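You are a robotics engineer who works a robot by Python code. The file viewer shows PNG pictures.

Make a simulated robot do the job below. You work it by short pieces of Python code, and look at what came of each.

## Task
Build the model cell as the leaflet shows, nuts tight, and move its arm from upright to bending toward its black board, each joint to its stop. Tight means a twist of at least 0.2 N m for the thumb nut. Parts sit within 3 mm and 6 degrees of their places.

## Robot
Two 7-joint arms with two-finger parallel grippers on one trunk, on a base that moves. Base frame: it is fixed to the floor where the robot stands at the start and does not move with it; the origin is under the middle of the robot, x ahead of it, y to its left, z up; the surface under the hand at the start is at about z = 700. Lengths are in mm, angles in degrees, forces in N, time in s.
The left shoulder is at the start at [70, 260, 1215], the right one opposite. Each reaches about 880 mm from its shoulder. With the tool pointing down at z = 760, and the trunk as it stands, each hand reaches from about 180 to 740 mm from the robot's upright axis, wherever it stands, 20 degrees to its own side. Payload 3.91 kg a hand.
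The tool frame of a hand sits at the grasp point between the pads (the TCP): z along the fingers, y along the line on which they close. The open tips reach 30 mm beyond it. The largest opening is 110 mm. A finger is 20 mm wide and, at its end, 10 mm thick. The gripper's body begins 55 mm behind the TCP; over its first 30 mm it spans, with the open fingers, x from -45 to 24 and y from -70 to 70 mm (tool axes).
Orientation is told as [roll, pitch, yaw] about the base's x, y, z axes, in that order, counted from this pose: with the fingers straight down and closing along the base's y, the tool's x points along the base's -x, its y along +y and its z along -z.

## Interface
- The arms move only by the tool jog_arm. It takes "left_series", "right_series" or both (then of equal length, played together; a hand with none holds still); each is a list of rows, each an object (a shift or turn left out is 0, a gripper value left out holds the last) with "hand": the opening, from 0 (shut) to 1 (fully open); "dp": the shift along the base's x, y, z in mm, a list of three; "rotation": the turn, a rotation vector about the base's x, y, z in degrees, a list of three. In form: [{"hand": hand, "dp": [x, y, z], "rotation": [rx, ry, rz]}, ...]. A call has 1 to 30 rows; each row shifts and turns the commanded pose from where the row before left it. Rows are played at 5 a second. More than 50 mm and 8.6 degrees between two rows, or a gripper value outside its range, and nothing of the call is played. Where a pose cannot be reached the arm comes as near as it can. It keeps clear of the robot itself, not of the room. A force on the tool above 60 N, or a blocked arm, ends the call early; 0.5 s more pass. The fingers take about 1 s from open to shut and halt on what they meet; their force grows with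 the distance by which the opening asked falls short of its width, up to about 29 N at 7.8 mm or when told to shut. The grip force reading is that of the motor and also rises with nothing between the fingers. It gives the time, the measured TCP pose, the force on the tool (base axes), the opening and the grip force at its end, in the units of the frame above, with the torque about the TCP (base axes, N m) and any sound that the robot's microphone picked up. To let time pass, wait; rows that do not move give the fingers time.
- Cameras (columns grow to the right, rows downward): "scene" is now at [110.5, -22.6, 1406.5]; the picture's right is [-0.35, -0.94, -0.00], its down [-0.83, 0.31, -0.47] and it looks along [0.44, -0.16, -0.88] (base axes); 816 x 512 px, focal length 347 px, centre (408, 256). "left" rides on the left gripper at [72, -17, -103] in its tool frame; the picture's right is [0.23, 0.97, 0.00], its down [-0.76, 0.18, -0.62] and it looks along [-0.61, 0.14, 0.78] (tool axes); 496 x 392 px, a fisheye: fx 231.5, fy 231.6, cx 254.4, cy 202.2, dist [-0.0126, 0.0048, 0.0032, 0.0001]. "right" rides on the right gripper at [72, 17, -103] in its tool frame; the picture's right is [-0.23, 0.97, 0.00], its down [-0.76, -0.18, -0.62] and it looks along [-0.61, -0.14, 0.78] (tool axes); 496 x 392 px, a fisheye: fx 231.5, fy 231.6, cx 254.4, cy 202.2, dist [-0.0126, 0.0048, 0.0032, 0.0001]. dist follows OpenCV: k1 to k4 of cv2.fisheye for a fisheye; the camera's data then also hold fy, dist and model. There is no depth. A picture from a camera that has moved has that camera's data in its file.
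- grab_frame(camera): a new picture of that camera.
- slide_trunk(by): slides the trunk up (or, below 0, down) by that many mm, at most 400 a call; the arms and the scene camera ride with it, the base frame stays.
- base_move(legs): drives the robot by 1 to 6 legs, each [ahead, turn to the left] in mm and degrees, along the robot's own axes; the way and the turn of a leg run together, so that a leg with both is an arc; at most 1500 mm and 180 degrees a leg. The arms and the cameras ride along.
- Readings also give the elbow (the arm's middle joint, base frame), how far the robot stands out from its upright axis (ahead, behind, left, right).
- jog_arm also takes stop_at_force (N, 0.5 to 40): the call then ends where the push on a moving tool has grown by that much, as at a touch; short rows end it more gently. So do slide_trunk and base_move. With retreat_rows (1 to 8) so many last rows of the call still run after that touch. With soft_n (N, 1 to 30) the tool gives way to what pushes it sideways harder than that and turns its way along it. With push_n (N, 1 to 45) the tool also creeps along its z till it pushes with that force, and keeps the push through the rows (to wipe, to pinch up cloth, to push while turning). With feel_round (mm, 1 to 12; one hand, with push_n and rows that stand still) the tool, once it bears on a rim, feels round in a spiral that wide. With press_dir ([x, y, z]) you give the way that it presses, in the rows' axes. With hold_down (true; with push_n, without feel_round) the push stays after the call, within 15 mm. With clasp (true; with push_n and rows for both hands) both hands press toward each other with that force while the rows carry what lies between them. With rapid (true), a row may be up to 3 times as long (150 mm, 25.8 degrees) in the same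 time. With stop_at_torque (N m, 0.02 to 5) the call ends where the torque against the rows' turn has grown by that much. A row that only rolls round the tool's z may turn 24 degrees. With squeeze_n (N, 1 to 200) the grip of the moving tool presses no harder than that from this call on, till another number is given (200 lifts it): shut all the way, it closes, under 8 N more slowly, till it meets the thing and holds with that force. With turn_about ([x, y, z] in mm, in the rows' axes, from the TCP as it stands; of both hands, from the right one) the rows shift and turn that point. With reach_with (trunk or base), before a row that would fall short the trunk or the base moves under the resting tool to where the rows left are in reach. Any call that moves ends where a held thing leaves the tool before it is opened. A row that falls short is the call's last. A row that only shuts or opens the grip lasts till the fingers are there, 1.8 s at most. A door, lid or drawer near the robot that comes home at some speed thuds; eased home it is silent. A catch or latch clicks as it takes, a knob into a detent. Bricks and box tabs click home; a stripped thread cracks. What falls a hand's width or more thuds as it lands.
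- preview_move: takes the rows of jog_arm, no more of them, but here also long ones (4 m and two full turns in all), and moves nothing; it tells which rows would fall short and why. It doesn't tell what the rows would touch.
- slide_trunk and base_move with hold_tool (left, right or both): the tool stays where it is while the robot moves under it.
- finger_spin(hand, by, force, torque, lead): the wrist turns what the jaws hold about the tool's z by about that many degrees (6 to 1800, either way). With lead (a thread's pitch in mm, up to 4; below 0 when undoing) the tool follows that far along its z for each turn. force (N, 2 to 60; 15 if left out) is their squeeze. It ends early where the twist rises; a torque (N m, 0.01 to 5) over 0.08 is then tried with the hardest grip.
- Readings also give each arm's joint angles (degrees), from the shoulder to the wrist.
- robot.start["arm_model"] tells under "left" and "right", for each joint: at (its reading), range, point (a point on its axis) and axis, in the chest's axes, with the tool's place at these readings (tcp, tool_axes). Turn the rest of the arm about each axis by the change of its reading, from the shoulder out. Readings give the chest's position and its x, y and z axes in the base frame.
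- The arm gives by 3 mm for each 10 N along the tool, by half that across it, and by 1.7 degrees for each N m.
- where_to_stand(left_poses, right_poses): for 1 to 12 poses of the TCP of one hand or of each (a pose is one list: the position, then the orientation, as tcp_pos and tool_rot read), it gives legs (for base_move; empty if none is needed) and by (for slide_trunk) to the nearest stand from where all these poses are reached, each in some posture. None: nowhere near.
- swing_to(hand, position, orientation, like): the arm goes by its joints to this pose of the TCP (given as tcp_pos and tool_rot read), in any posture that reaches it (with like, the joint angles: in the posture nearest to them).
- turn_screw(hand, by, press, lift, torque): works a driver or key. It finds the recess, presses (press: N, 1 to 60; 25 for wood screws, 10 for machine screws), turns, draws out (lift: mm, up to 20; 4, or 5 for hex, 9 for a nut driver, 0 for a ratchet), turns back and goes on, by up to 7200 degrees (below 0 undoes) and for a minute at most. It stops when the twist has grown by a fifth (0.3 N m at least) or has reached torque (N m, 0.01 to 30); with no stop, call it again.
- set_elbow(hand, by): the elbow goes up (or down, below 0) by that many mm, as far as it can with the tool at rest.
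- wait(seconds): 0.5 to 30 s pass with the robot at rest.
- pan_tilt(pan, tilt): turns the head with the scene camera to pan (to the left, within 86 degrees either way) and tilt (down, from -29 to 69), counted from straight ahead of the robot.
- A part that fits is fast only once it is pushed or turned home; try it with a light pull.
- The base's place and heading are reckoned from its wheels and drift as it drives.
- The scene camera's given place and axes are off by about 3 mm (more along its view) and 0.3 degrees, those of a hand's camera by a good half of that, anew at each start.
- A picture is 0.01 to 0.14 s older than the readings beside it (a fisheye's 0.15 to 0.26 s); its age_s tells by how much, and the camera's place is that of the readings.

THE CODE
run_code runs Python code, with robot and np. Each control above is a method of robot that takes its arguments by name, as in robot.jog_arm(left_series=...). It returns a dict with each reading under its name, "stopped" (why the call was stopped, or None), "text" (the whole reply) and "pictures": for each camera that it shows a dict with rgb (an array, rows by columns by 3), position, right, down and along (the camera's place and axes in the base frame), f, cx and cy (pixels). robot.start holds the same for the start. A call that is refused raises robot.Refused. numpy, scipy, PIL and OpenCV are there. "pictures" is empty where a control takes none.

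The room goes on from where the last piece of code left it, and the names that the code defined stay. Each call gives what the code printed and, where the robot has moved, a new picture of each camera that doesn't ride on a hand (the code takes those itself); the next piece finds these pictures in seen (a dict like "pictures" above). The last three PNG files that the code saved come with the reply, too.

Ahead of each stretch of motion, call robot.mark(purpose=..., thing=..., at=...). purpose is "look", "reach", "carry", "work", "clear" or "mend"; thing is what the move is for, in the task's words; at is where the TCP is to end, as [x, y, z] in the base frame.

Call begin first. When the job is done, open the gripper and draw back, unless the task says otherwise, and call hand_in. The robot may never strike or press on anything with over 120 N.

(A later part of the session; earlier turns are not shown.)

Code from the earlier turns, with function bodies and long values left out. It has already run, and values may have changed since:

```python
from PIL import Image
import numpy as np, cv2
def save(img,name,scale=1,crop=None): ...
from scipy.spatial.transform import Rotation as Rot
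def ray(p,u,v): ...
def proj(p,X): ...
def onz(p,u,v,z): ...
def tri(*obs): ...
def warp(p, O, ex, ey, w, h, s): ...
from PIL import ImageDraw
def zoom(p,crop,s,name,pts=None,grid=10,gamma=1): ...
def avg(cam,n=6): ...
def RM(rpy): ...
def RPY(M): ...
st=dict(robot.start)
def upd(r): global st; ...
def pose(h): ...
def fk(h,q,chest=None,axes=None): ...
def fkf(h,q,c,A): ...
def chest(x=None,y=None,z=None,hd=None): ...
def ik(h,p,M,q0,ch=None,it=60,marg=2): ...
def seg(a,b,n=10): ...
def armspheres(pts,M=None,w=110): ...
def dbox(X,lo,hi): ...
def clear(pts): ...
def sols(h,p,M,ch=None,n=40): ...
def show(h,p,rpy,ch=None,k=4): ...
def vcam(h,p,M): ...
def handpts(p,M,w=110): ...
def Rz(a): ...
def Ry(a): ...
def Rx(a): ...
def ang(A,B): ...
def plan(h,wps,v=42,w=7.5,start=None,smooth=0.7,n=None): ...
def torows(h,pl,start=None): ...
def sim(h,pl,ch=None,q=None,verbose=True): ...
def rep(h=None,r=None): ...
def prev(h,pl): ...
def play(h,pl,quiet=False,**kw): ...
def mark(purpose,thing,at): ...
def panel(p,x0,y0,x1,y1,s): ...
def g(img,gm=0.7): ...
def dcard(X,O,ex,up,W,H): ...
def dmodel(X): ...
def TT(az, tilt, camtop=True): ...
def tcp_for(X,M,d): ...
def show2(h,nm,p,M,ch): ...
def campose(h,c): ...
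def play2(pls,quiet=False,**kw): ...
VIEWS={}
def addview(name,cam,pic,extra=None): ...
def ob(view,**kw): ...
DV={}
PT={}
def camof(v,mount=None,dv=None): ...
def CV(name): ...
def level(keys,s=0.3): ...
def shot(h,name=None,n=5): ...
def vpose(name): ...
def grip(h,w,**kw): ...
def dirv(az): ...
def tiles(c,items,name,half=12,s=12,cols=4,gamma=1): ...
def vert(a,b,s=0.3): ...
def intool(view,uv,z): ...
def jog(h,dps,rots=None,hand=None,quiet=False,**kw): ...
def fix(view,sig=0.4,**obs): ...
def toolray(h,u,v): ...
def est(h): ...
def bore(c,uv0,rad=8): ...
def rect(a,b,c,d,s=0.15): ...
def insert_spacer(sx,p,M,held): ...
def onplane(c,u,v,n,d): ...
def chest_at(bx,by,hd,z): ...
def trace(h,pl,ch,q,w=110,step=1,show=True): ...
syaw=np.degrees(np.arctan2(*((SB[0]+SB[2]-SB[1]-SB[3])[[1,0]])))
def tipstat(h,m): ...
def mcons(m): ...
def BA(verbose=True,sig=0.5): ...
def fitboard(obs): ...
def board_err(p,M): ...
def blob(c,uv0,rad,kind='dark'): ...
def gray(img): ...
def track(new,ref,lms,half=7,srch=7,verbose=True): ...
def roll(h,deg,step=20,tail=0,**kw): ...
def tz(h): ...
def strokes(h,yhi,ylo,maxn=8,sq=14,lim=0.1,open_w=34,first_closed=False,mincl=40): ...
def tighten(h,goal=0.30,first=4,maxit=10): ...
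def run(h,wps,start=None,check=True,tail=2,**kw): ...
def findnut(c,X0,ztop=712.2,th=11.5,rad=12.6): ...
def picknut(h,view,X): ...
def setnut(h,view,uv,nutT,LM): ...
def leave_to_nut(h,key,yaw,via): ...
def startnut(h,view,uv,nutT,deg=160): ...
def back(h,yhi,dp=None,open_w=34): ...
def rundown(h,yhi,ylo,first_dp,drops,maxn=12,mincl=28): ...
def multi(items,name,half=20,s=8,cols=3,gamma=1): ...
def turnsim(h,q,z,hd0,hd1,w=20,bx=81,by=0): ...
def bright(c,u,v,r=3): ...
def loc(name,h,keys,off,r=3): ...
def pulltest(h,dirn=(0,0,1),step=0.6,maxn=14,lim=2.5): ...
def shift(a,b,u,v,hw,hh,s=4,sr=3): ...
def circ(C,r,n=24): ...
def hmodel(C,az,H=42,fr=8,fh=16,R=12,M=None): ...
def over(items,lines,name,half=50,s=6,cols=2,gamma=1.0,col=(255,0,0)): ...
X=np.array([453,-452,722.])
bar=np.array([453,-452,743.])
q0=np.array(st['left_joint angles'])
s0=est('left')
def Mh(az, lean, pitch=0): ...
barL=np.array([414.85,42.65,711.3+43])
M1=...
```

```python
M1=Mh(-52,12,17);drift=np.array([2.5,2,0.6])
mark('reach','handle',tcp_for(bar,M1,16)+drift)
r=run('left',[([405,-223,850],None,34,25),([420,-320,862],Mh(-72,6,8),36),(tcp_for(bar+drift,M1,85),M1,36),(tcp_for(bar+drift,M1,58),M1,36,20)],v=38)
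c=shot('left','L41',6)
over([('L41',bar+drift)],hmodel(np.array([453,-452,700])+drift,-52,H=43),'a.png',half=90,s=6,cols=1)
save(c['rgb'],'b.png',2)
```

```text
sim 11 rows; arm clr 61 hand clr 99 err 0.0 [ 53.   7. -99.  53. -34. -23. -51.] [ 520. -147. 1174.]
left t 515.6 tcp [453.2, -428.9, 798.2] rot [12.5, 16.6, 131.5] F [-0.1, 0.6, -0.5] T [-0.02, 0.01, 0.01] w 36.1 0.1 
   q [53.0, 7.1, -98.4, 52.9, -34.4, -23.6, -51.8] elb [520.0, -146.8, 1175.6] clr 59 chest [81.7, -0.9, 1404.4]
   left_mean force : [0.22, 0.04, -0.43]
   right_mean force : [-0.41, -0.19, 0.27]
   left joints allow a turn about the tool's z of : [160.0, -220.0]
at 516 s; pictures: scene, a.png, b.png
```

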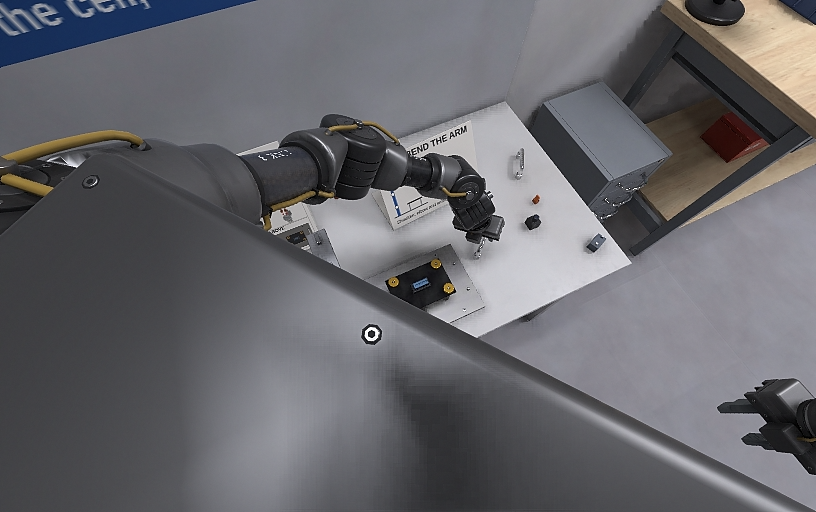

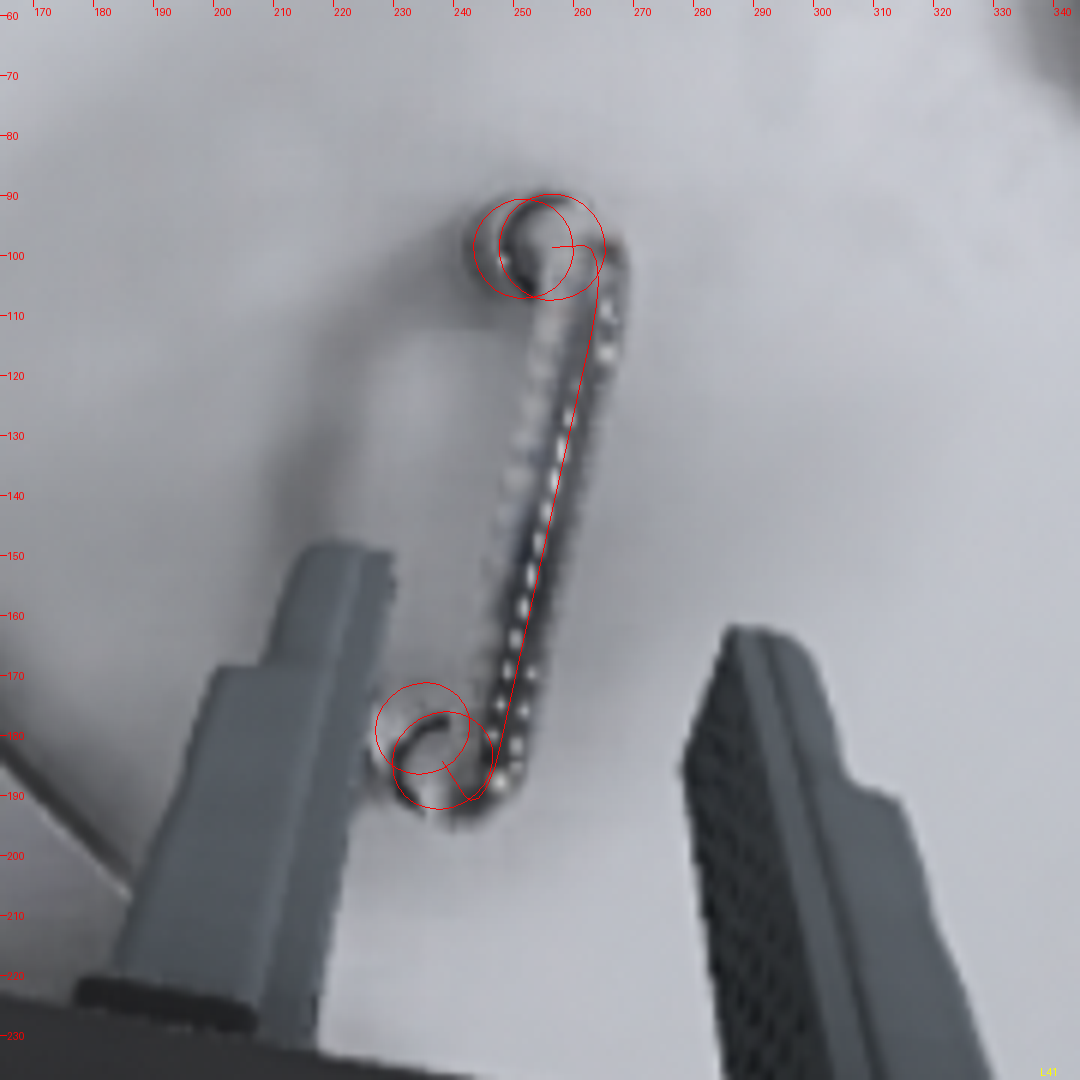

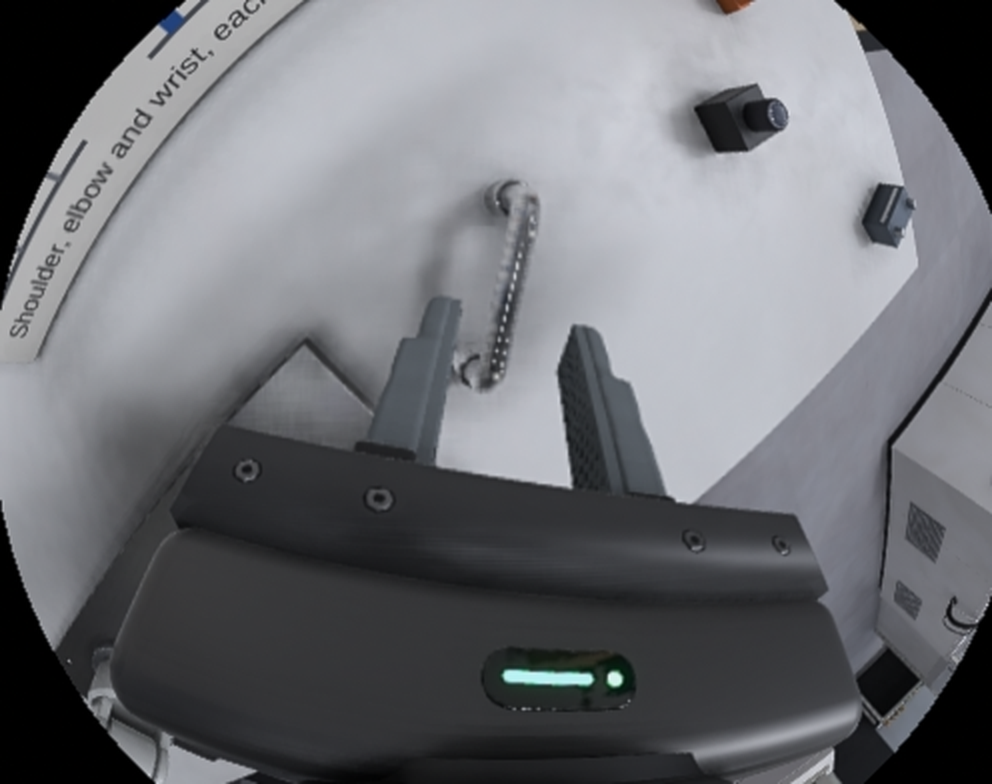

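```python
p,M=vpose('L41')
bt=M.T@(bar+drift-p);print(bt)
bt[1]-=0.7;bt[2]+=0.5
d=M@(bt-[0,0,17])
r=jog('left',[d*.35,d*.35,d*.2,d*.1,[0,0,0],[0,0,0]],hand=[34,30,26,22,22,22])
c=shot('left','L42',6)
over([('L42',bar+drift)],hmodel(np.array([453,-452,700])+drift,-52,H=43),'a.png',half=90,s=6,cols=1)
```

```text
[ 0.84  0.02 58.98]
left t 516.9 tcp [454.9, -444.5, 758.1] rot [12.4, 16.9, 131.4] F [0.4, 1.0, 0.1] T [-0.02, 0.0, -0.03] w 21.6 0.0 
   q [49.6, -2.2, -100.3, 30.8, -29.3, -13.1, -58.5] elb [460.5, -165.4, 1153.9] clr 59 chest [81.6, -1.1, 1404.4]
   left_mean force : [0.16, -0.59, -0.22]
   right_mean force : [0.21, 0.46, 0.27]
   left joints allow a turn about the tool's z of : [150.0, -210.0]
at 517 s; pictures: scene, a.png
```

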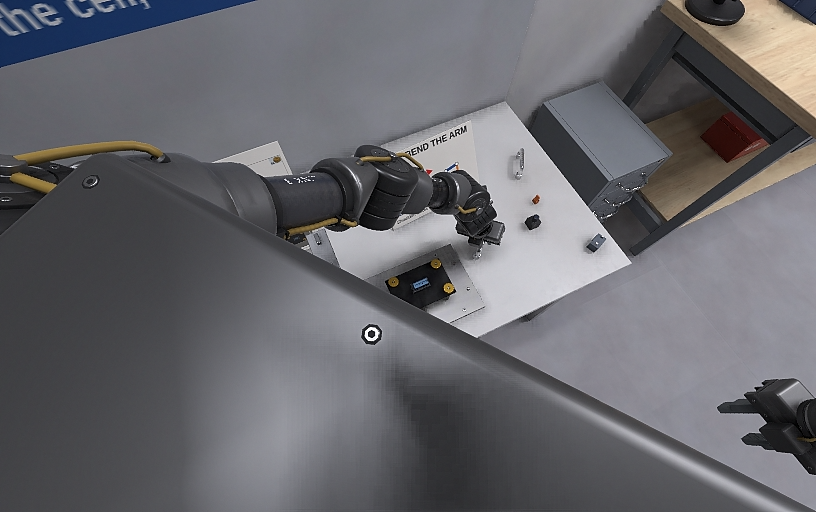

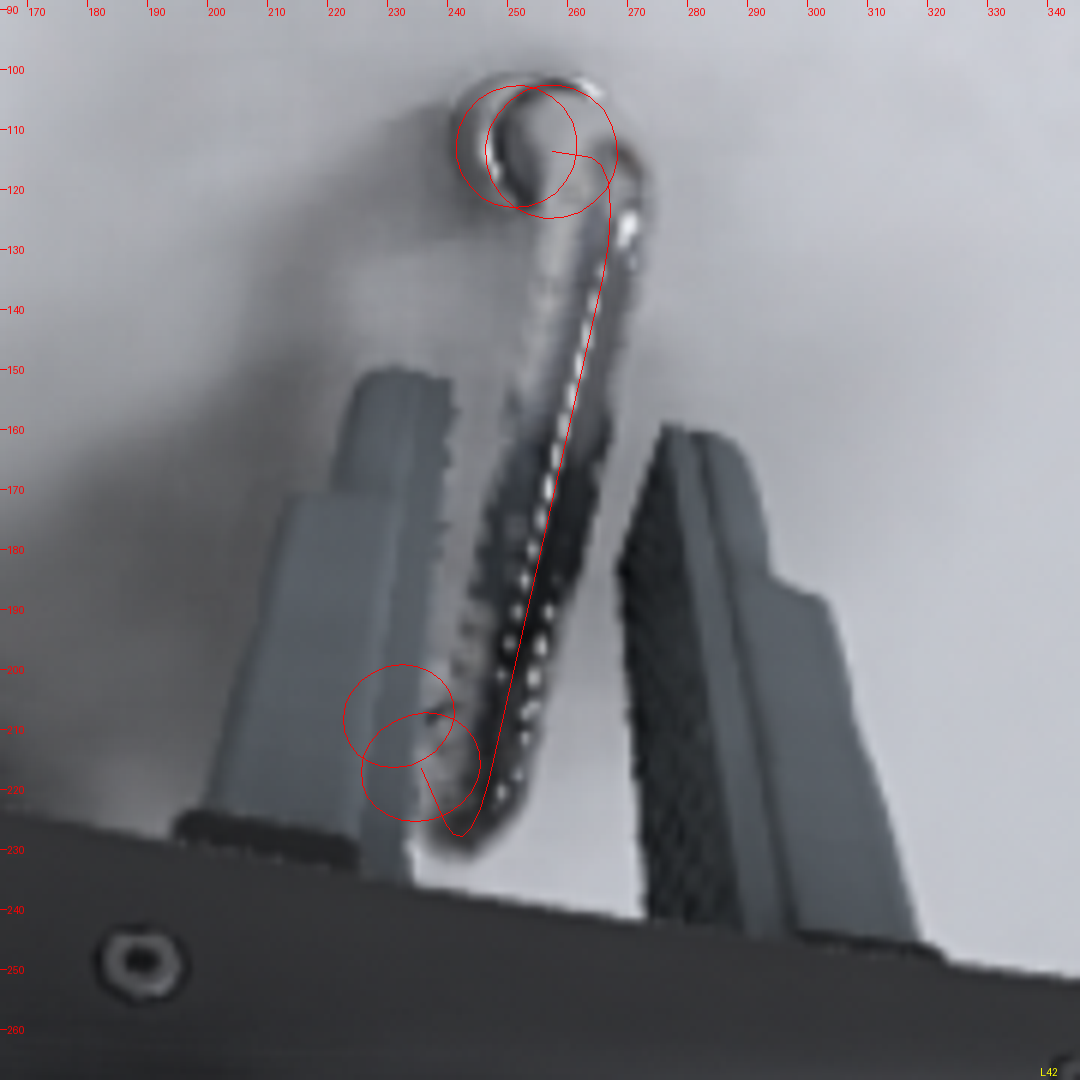

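```python
p,M=vpose('L42');c=CV('L42')
E=[intool('L42',u,742.5+.6) for u in [(258.7,160),(262.7,140),(252.3,190)]];print(np.round(E,2))
dy=np.mean(E,0)[1]
if abs(dy)>0.5: jog('left',[M[:,1]*dy],quiet=True)
r=grip('left',0)
c=shot('left','L43',6)
over([('L43',bar+drift)],hmodel(np.array([453,-452,700])+drift,-52,H=43),'a.png',half=90,s=6,cols=1)
```

```text
[[11.16 -0.45 19.89]
 [23.2  -0.81 23.52]
 [-7.71 -0.18 14.13]]
left t 517.7 tcp [454.7, -444.8, 758.0] rot [12.4, 16.9, 131.4] F [0.2, -0.8, -0.3] T [0.04, 0.0, -0.01] w 10.6 29.5 
   q [49.6, -2.4, -100.3, 30.5, -29.4, -13.0, -58.6] elb [461.6, -168.1, 1153.1] clr 59 chest [81.5, -1.0, 1404.4]
   left_mean force : [-0.18, -0.17, 0.3]
   right_mean force : [-0.24, -0.07, -0.02]
   left joints allow a turn about the tool's z of : [150.0, -210.0]
at 518 s; pictures: scene, a.png
```

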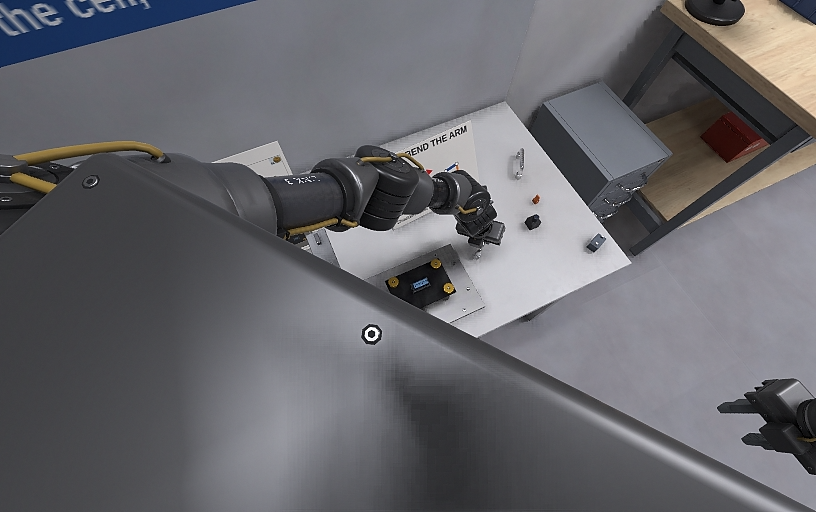

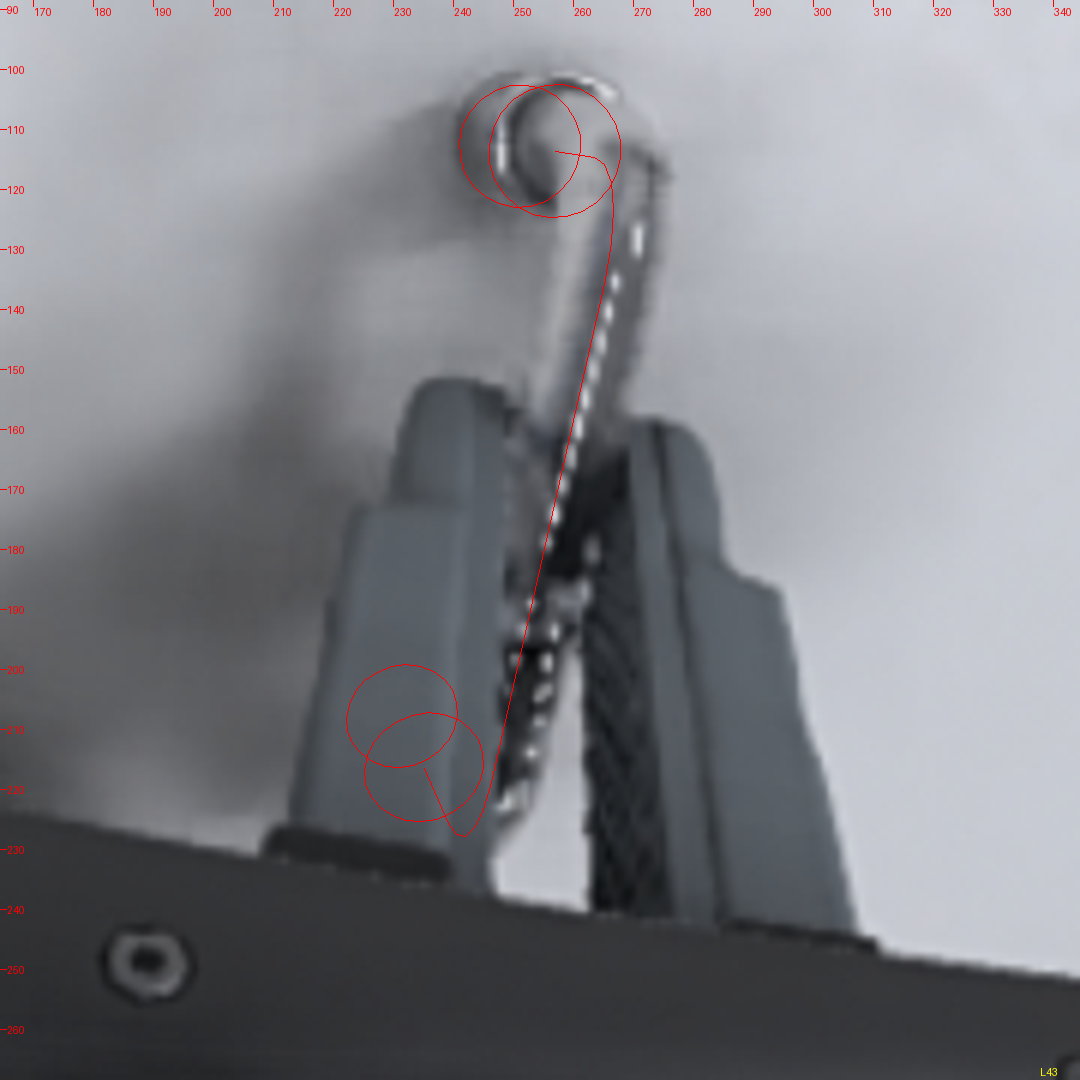

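```python
p,M=vpose('L43')
hF=intool('L43',(251.2,111.6),700.6);hu=M.T@np.r_[dirv(-52)[:2],0];print(hF,hu,M.T@[0,0,1])
hu[1]=0;hu/=np.linalg.norm(hu)
hC=hF-40*hu;print('centre of feet in tool',hC, 'bar',hC+42.5*(M.T@[0,0,1]))
hup=M.T@[0,0,1.]
Mb=Mh(-58,12,17)
mark('carry','handle',tcp_for(barL,Mh(-3.1,12,17),17))
r=run('left',[(p+[0,0,45],None,None,30),(p+[25,50,105],None,None),([560,-250,890],Mb,None),([612,-133,895],Mb,None)],v=42,tail=0)
t=turnsim('left',np.array(st['left_joint angles']),st['chest position'][2],-55,0,12);print(round(min(x[1] for x in t)),round(min(x[2] for x in t)),t[-1][3])
c=shot('left','L44',4);zoom(c,(200,80,320,240),6,'a.png')
if min(x[1] for x in t)>50 and min(x[2] for x in t)>45 and st['left_grip_width']>9:
    r=upd(robot.base_move(legs=[[0,54.8]]));rep('left',r)
    r=upd(robot.pan_tilt(pan=-15,tilt=62));print(st['robot x, y, heading'])
```

```text
[26.53 -9.12 68.05] [ 0.96 -0.    0.29] [ 0.29  0.21 -0.94]
centre of feet in tool [-11.7   -9.12  56.3 ] bar [ 0.53 -0.34 16.56]
sim 13 rows; arm clr 60 hand clr 59 err 0.0 [  53.   62. -100.  107.  -29.  -25.  -65.] [ 689.  144. 1279.]
left t 520.8 tcp [611.1, -134.3, 893.7] rot [12.7, 16.8, 125.8] F [-0.2, 1.0, -0.6] T [0.0, -0.01, 0.0] w 10.6 29.0 
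   q [53.6, 62.1, -101.2, 106.3, -27.4, -24.7, -65.2] elb [690.3, 141.7, 1279.6] clr 74 chest [82.4, -1.0, 1405.7]
   left joints allow a turn about the tool's z of : [110.0, -240.0]
73 62 [492.42 357.7  893.47]
left t 523.8 tcp [489.8, 364.1, 892.8] rot [12.7, 16.8, -178.2] F [0.2, -0.1, -0.5] T [0.02, -0.01, 0.0] w 10.6 28.6 
   q [53.6, 62.0, -101.1, 106.1, -27.4, -24.6, -65.2] elb [303.6, 586.0, 1280.7] clr 288 chest [82.6, -1.0, 1405.7]
[80.7, 0.6, 0.8]
at 525 s; pictures: scene, a.png
```

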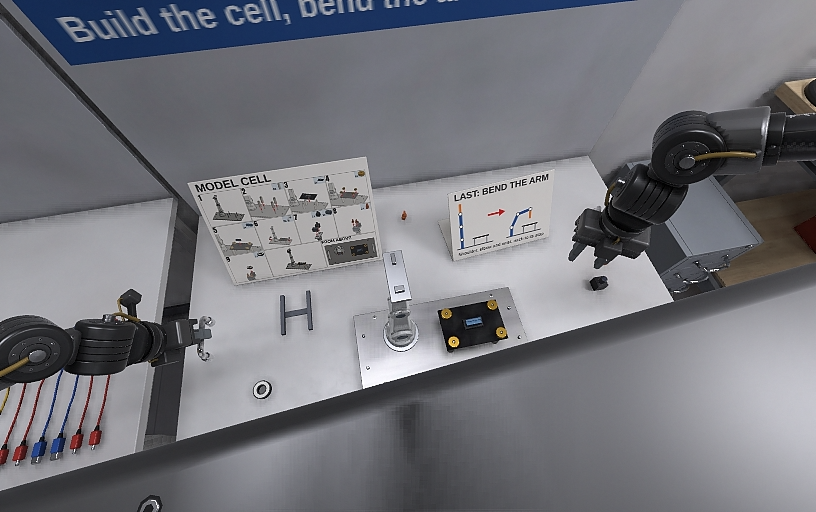

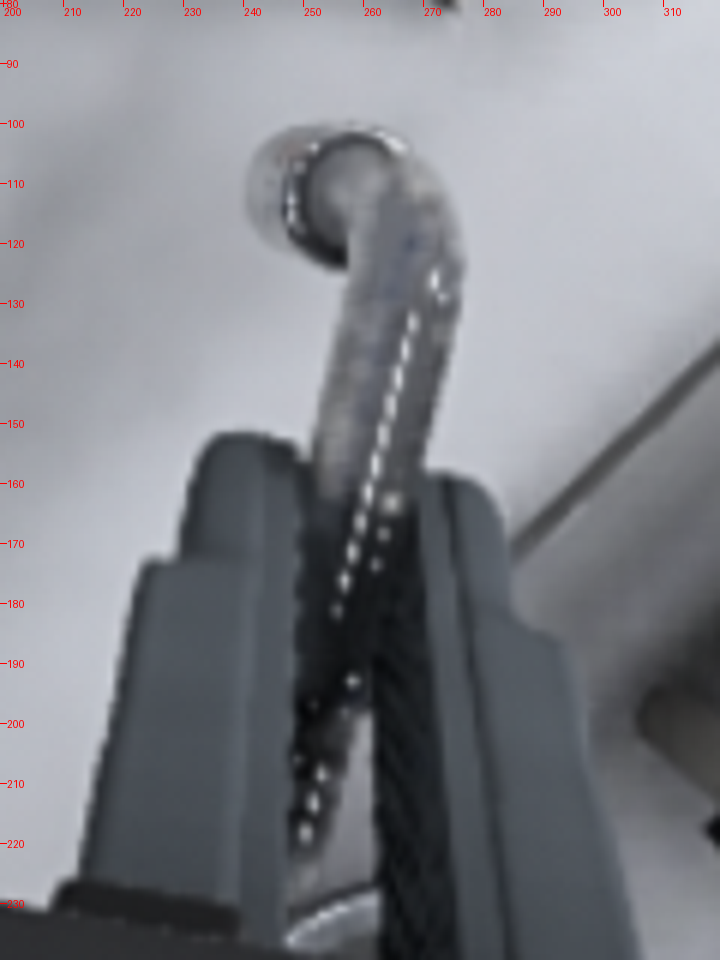

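```python
def pose_for(Ct,ut,upt,C,az):
    # tool pose that puts a held part (centre Ct, axis ut, up upt in tool axes) upright at C with axis az
    upt=np.array(upt,float);upt=upt/np.linalg.norm(upt);ut=np.array(ut,float);ut=ut-(ut@upt)*upt;ut/=np.linalg.norm(ut)
    A=np.stack([ut,np.cross(upt,ut),upt],1);u=np.r_[dirv(az)[:2],0];B=np.stack([u,np.cross([0,0,1],u),[0,0,1]],1)
    M=B@A.T;return np.array(C,float)-M@np.array(Ct,float),M
pinsL=(PT['pinLN']+PT['pinLF'])/2;print(pinsL,PT['pinLN'],PT['pinLF'],np.linalg.norm(PT['pinLN']-PT['pinLF']))
azL=np.degrees(np.arctan2(*(PT['pinLF']-PT['pinLN'])[1::-1]))
pp,M2=pose_for(hC,hu,hup,[pinsL[0],pinsL[1],711.3],azL);print(pp,RPY(M2),azL)
r=run('left',[(pp+[10,70,85],M2,None),(pp+[0,8,50],M2,None,30),(pp+[0,3,34],M2,None,15)],v=42)
c=shot('left','L45',6);save(c['rgb'],'a.png',2)
zoom(c,(150,40,330,260),5,'b.png',pts=[PT[k] for k in('pinLN','pinLF','plateFL','plateNL')])
```

```text
[414.85  42.63 718.21] [375.08  44.77 718.18] [454.62  40.49 718.25] 79.6604131170941
[409.63  45.82 769.2 ] [  12.46   16.73 -179.44] -3.0776230450292648
sim 12 rows; arm clr 61 hand clr 0 err 0.0 [  41.   19. -105.   96.  -27.  -56.  -48.] [ 381.  358. 1122.]
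left t 528.2 tcp [409.4, 49.0, 803.7] rot [12.6, 16.9, -179.3] F [0.2, -0.4, -0.6] T [0.0, 0.01, -0.01] w 10.6 29.2 
   q [40.1, 19.1, -104.4, 96.7, -27.2, -56.8, -49.0] elb [377.7, 360.6, 1118.2] clr 61 chest [82.3, -0.8, 1406.2]
   left_mean force : [-0.21, 0.39, -0.71]
   right_mean force : [-0.17, 0.45, 0.39]
   left joints allow a turn about the tool's z of : [160.0, -240.0]
at 528 s; pictures: scene, a.png, b.png
```

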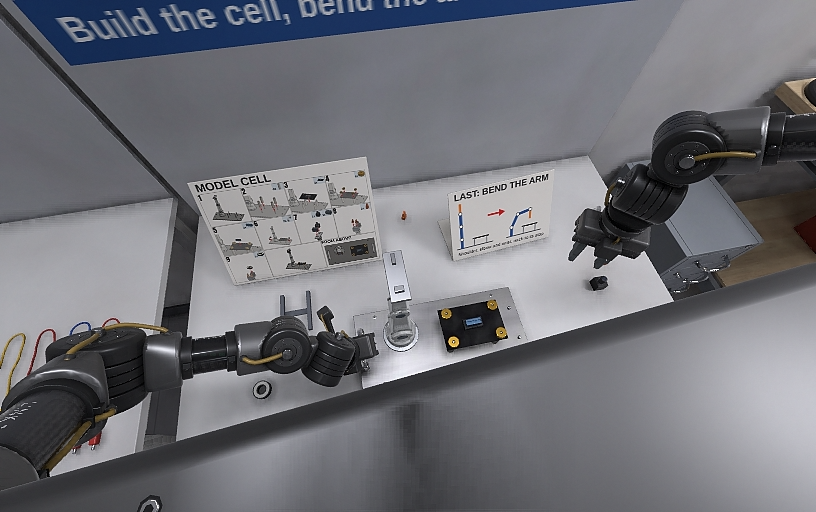

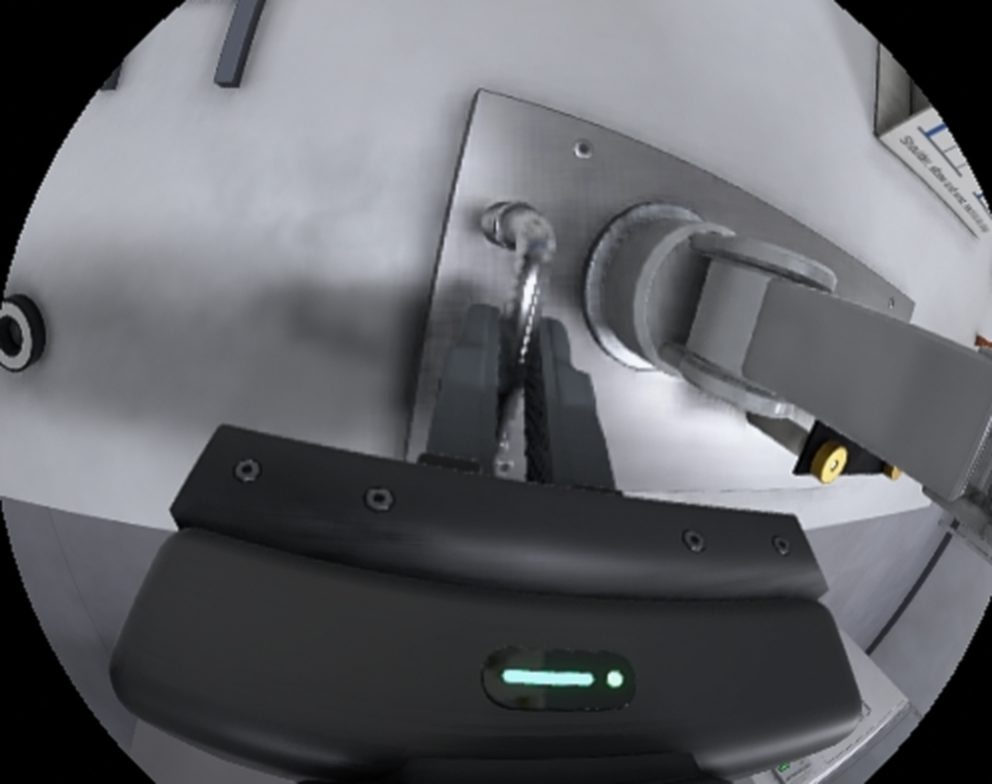

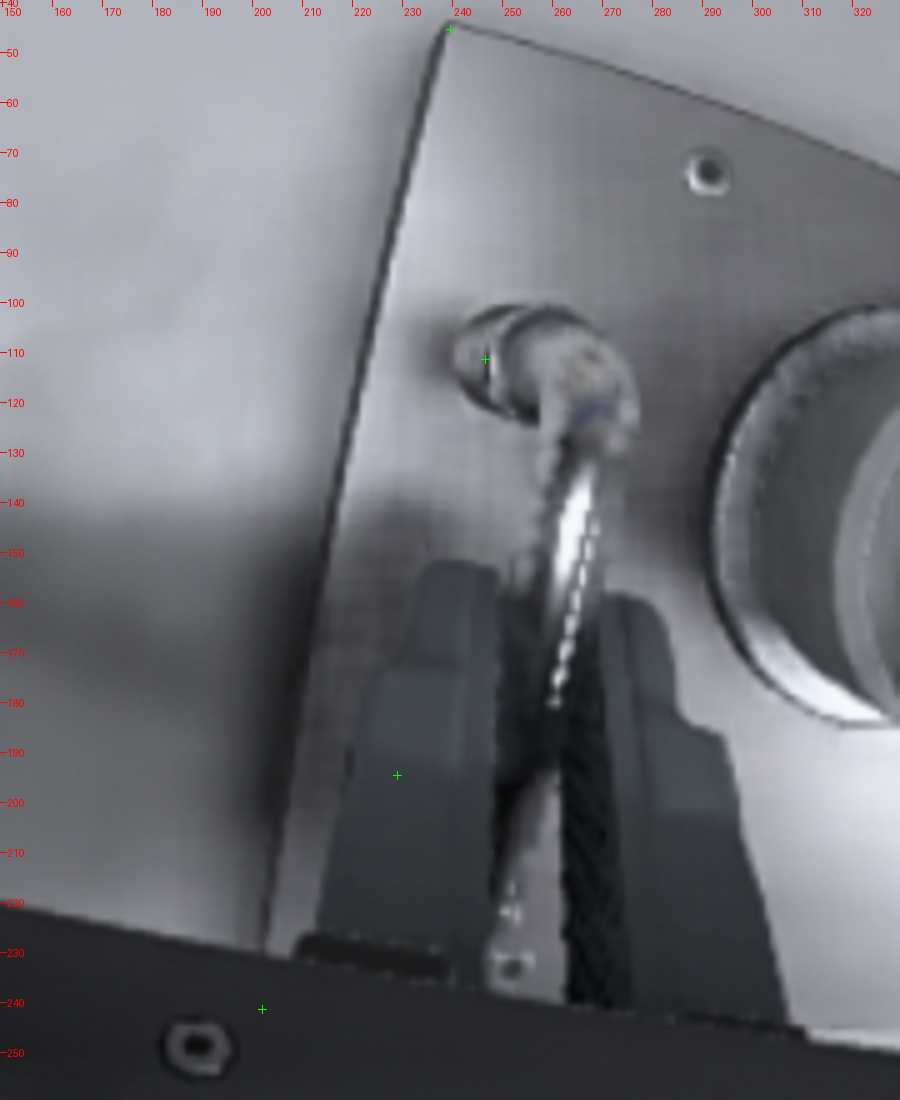

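```python
pc=np.mean([PT[k] for k in('plateFL','plateFR','plateNR','plateNL')],0);Rp=Rz(syaw)
for k in('plateFL','plateFR','plateNR','plateNL','scrNR','cNR','pRN','pinRN','pinRF','pinLN','pinLF','stud_FL_t','stud_NL_t'):print(k,(Rp.T@(PT[k]-pc)).round(2),PT[k][2].round(1))
X=pinsL
for v in VIEWS:
    c=CV(v);u=proj(c,X);H,W=c['rgb'].shape[:2];d=X-c['position']
    if 15<u[0]<W-15 and 15<u[1]<H-15 and d@c['along']>0 and (np.linalg.norm(d)<460):
        print(v,u.round(),np.linalg.norm(d).round(),c['position'].round(),v in DV)
```

```text
plateFL [ 98.65 214.65   0.04] 711.0
plateFR [  99.97 -213.96   -0.13] 710.9
plateNR [ -98.59 -214.63    0.03] 711.0
plateNL [-100.02  213.94    0.06] 711.0
scrNR [ -86.25 -160.69   -0.48] 710.5
cNR [ -99.75 -214.61    0.52] 711.5
pRN [ -40.29 -195.58    8.52] 719.5
pinRN [ -39.42 -195.33    6.95] 717.9
pinRF [  39.86 -195.1     7.25] 718.2
pinLN [-40.98 195.83   7.19] 718.2
pinLF [ 38.68 195.95   7.27] 718.3
stud_FL_t [ 35.21 -14.63  75.35] 786.3
stud_NL_t [-35.   -14.52  75.31] 786.3
L [299.  39.] 443.0 [ 452.  -29. 1153.] True
R4 [118.  95.] 354.0 [ 444. -186.  987.] True
R5 [115. 109.] 339.0 [ 461. -172.  977.] True
R6 [113. 108.] 336.0 [ 462. -172.  972.] False
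R7 [ 55. 167.] 294.0 [ 598. -114.  887.] True
R8 [ 54. 167.] 294.0 [ 598. -114.  886.] True
R10 [ 81. 224.] 266.0 [608. -37. 882.] True
R11 [ 81. 225.] 265.0 [608. -37. 881.] True
R12 [151.  28.] 459.0 [ 355. -329.  979.] True
R14 [ 79. 368.] 439.0 [ 778. -131.  893.] False
R17 [384.  62.] 337.0 [ 226. -201.  855.] True
R18 [386.  66.] 333.0 [ 227. -200.  846.] True
R19 [389.  74.] 328.0 [ 226. -200.  834.] False
R20 [402. 117.] 313.0 [ 225. -200.  772.] False
L4 [481.  28.] 237.0 [579. 129. 865.] True
L6 [450.  21.] 266.0 [579. 136. 906.] False
L7 [222. 273.] 386.0 [ 417. -279.  931.] True
L8 [217. 285.] 397.0 [ 412. -300.  919.] True
L9 [217. 285.] 399.0 [ 414. -302.  918.] True
L10 [219. 286.] 398.0 [ 417. -302.  918.] True
L11 [221. 286.] 397.0 [ 417. -301.  918.] True
L12 [219. 291.] 392.0 [ 415. -302.  905.] True
L13 [218. 297.] 389.0 [ 416. -299.  903.] True
L14 [227. 268.] 414.0 [ 427. -298.  953.] True
L18 [197. 288.] 443.0 [ 374. -344.  931.] True
L19 [199. 293.] 452.0 [ 376. -357.  927.] True
L20 [198. 295.] 455.0 [ 377. -361.  925.] True
L21 [198. 295.] 455.0 [ 377. -361.  925.] True
L22 [198. 295.] 454.0 [ 376. -360.  925.] True
L23 [198. 295.] 452.0 [ 376. -359.  923.] True
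L25 [ 70. 226.] 418.0 [ 426. -326.  914.] True
L26 [132. 276.] 435.0 [ 409. -345.  914.] False
L27 [438. 231.] 416.0 [ 291. -302.  914.] False
R21 [144. 298.] 407.0 [ 716. -180.  876.] False
R21g [136. 320.] 392.0 [ 715. -181.  834.] False
R22 [ 86. 166.] 316.0 [ 495. -180.  927.] True
R22a [ 90. 178.] 317.0 [ 512. -179.  923.] True
R23 [439. 139.] 303.0 [ 364. -177.  920.] True
R24 [444. 139.] 296.0 [ 368. -175.  913.] False
R26 [ 43. 186.] 406.0 [ 488. -298.  927.] True
R26s [478. 176.] 397.0 [ 362. -299.  914.] False
R28 [ 67. 123.] 303.0 [ 424. -178.  926.] True
R28s [369. 239.] 332.0 [ 305. -203.  912.] True
R29 [107. 215.] 318.0 [ 427. -213.  907.] True
L32 [223. 269.] 419.0 [ 413. -303.  955.] True
L33 [219. 282.] 403.0 [ 415. -303.  926.] True
L34 [220. 283.] 400.0 [ 417. -302.  923.] True
L35 [220. 283.] 400.0 [ 417. -302.  923.] True
L36 [220. 283.] 401.0 [ 417. -302.  924.] True
L37 [221. 284.] 400.0 [ 416. -301.  923.] True
L38 [222. 283.] 402.0 [ 416. -302.  924.] True
L39 [221. 284.] 401.0 [ 416. -302.  923.] True
L40 [221. 284.] 401.0 [ 416. -303.  922.] True
L44 [236. 292.] 432.0 [ 671. -146. 1010.] False
L45 [237. 154.] 212.0 [453.  90. 921.] False
at 528 s; pictures: none, as the robot has not moved
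```

```python
def P2(a,b,z): return pc*[1,1,0]+Rp@np.array([a,b,0.])+[0,0,z]
lines=[circ(P2(sx*40-1.1,195.9,z),3.5) for sx in(-1,1) for z in(711.3,718.5)]+[circ(P2(sx*85.8-1,160.8,711),4) for sx in(-1,1)]
over([(v,P2(0,180,712)) for v in ['L','R4','R10','R17','R23','R5']],lines,'a.png',half=80,s=3,cols=3)
over([(v,P2(0,180,712)) for v in ['R10','L']],lines,'b.png',half=70,s=5,cols=2)
```

```text
at 528 s; pictures: a.png, b.png
```

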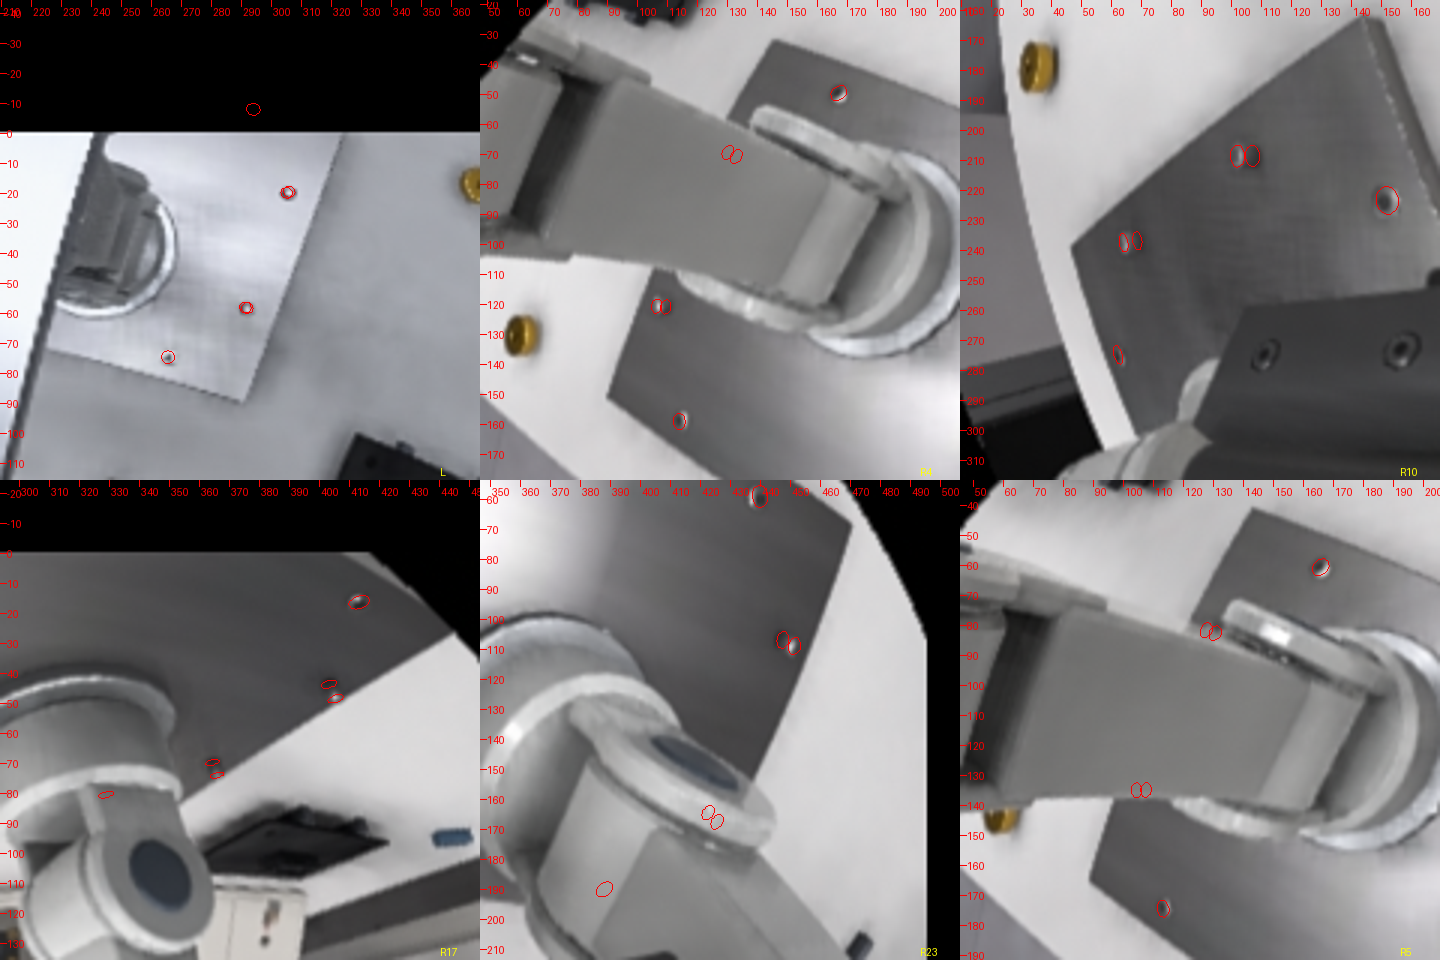

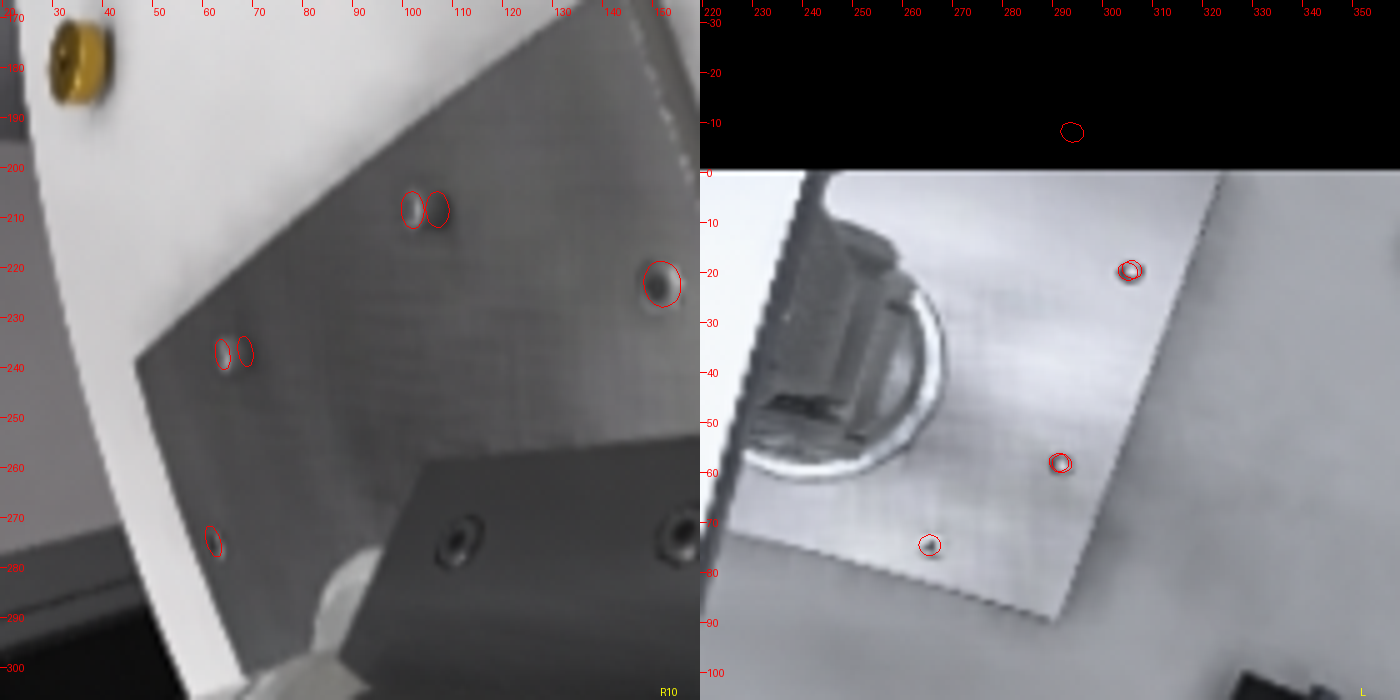

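```python
PT['scrFL']=P2(84.9,160.8,711);PT['scrNL']=P2(-86.8,160.7,711);PT['scrFR']=P2(86.2,-160.7,711)
c=CV('L45')
print({k:proj(c,PT[k]).round(1).tolist() for k in['scrFL','scrNL','scrFR','plateFL','plateFR','stud_NL_t','stud_NR_t']})
tiles(c,[(k,PT[k]) for k in['scrFL','scrNL','scrFR','plateFL','plateFR','stud_NL_t']],'a.png',half=12,s=14,cols=3)
```

```text
{'scrFL': [290.4, 74.5], 'scrNL': [251.4, 234.1], 'scrFR': [445.2, 150.8], 'plateFL': [239.5, 45.4], 'plateFR': [456.9, 151.2], 'stud_NL_t': [415.0, 231.8], 'stud_NR_t': [448.3, 232.5]}
at 528 s; pictures: a.png
```

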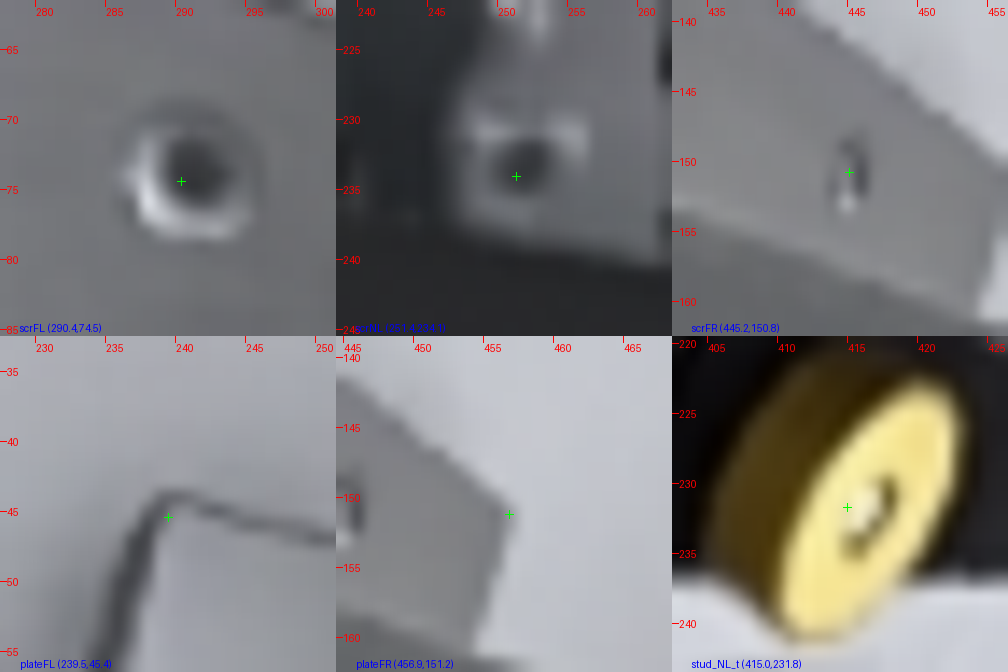

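```python
VIEWS['L45']['sig']=[3,3,1.5,.15,.15,.4]
p,M=fix('L45',scrFL=(291.3,73.8),scrNL=(251.7,233.2),scrFR=(445.3,151),plateFL=(239.7,44.6),plateFR=(457.2,151),stud_NL_t=(416.2,232))
print(p,RPY(M))
pinC=P2(-1.1,195.9,711.3)
pp,M2=pose_for(hC,hu,hup,pinC,syaw+0.1)
d=pp-p;rv=Rot.from_matrix(M2@M.T).as_rotvec(degrees=True);print(d,rv)
d1=d+[0,0,11]
mark('work','handle',pp)
r=jog('left',[d1*[.6,.6,.45],d1*[.4,.4,.35],d1*[0,0,.2],[0,0,0],[0,0,0]],rots=[rv*.5,rv*.5,[0,0,0],[0,0,0],[0,0,0]])
c=shot('left','L46',6)
tiles(c,[(k,PT[k]) for k in['scrFL','scrNL','scrFR','plateFL','plateFR','stud_NL_t']],'a.png',half=12,s=14,cols=3)
zoom(c,(200,70,320,240),6,'b.png',pts=[PT[k] for k in('pinLN','pinLF')])
```

```text
fix L45 [-0.88  0.09 -0.57  0.03 -0.02  0.07] res [-0.2 -0.1 -0.   0.5  0.3 -0.3  0.4 -0.1  0.1  0.2 -0.6 -0.4]
[408.74  48.98 803.53] [  12.48   16.76 -179.1 ]
[  0.94  -3.15 -34.33] [ 0.02  0.03 -0.32]
left t 529.3 tcp [409.1, 46.5, 779.8] rot [12.6, 16.8, -179.8] F [-0.5, 0.3, -0.9] T [0.01, 0.03, 0.02] w 10.6 28.9 
   q [39.5, 17.6, -107.3, 91.6, -21.6, -53.6, -52.6] elb [374.0, 348.0, 1117.2] clr 59 chest [82.3, -0.8, 1406.2]
   left_mean force : [0.53, -0.17, -0.89]
   right_mean force : [0.02, 0.25, 0.57]
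   left joints allow a turn about the tool's z of : [160.0, -230.0]
at 529 s; pictures: scene, a.png, b.png
```

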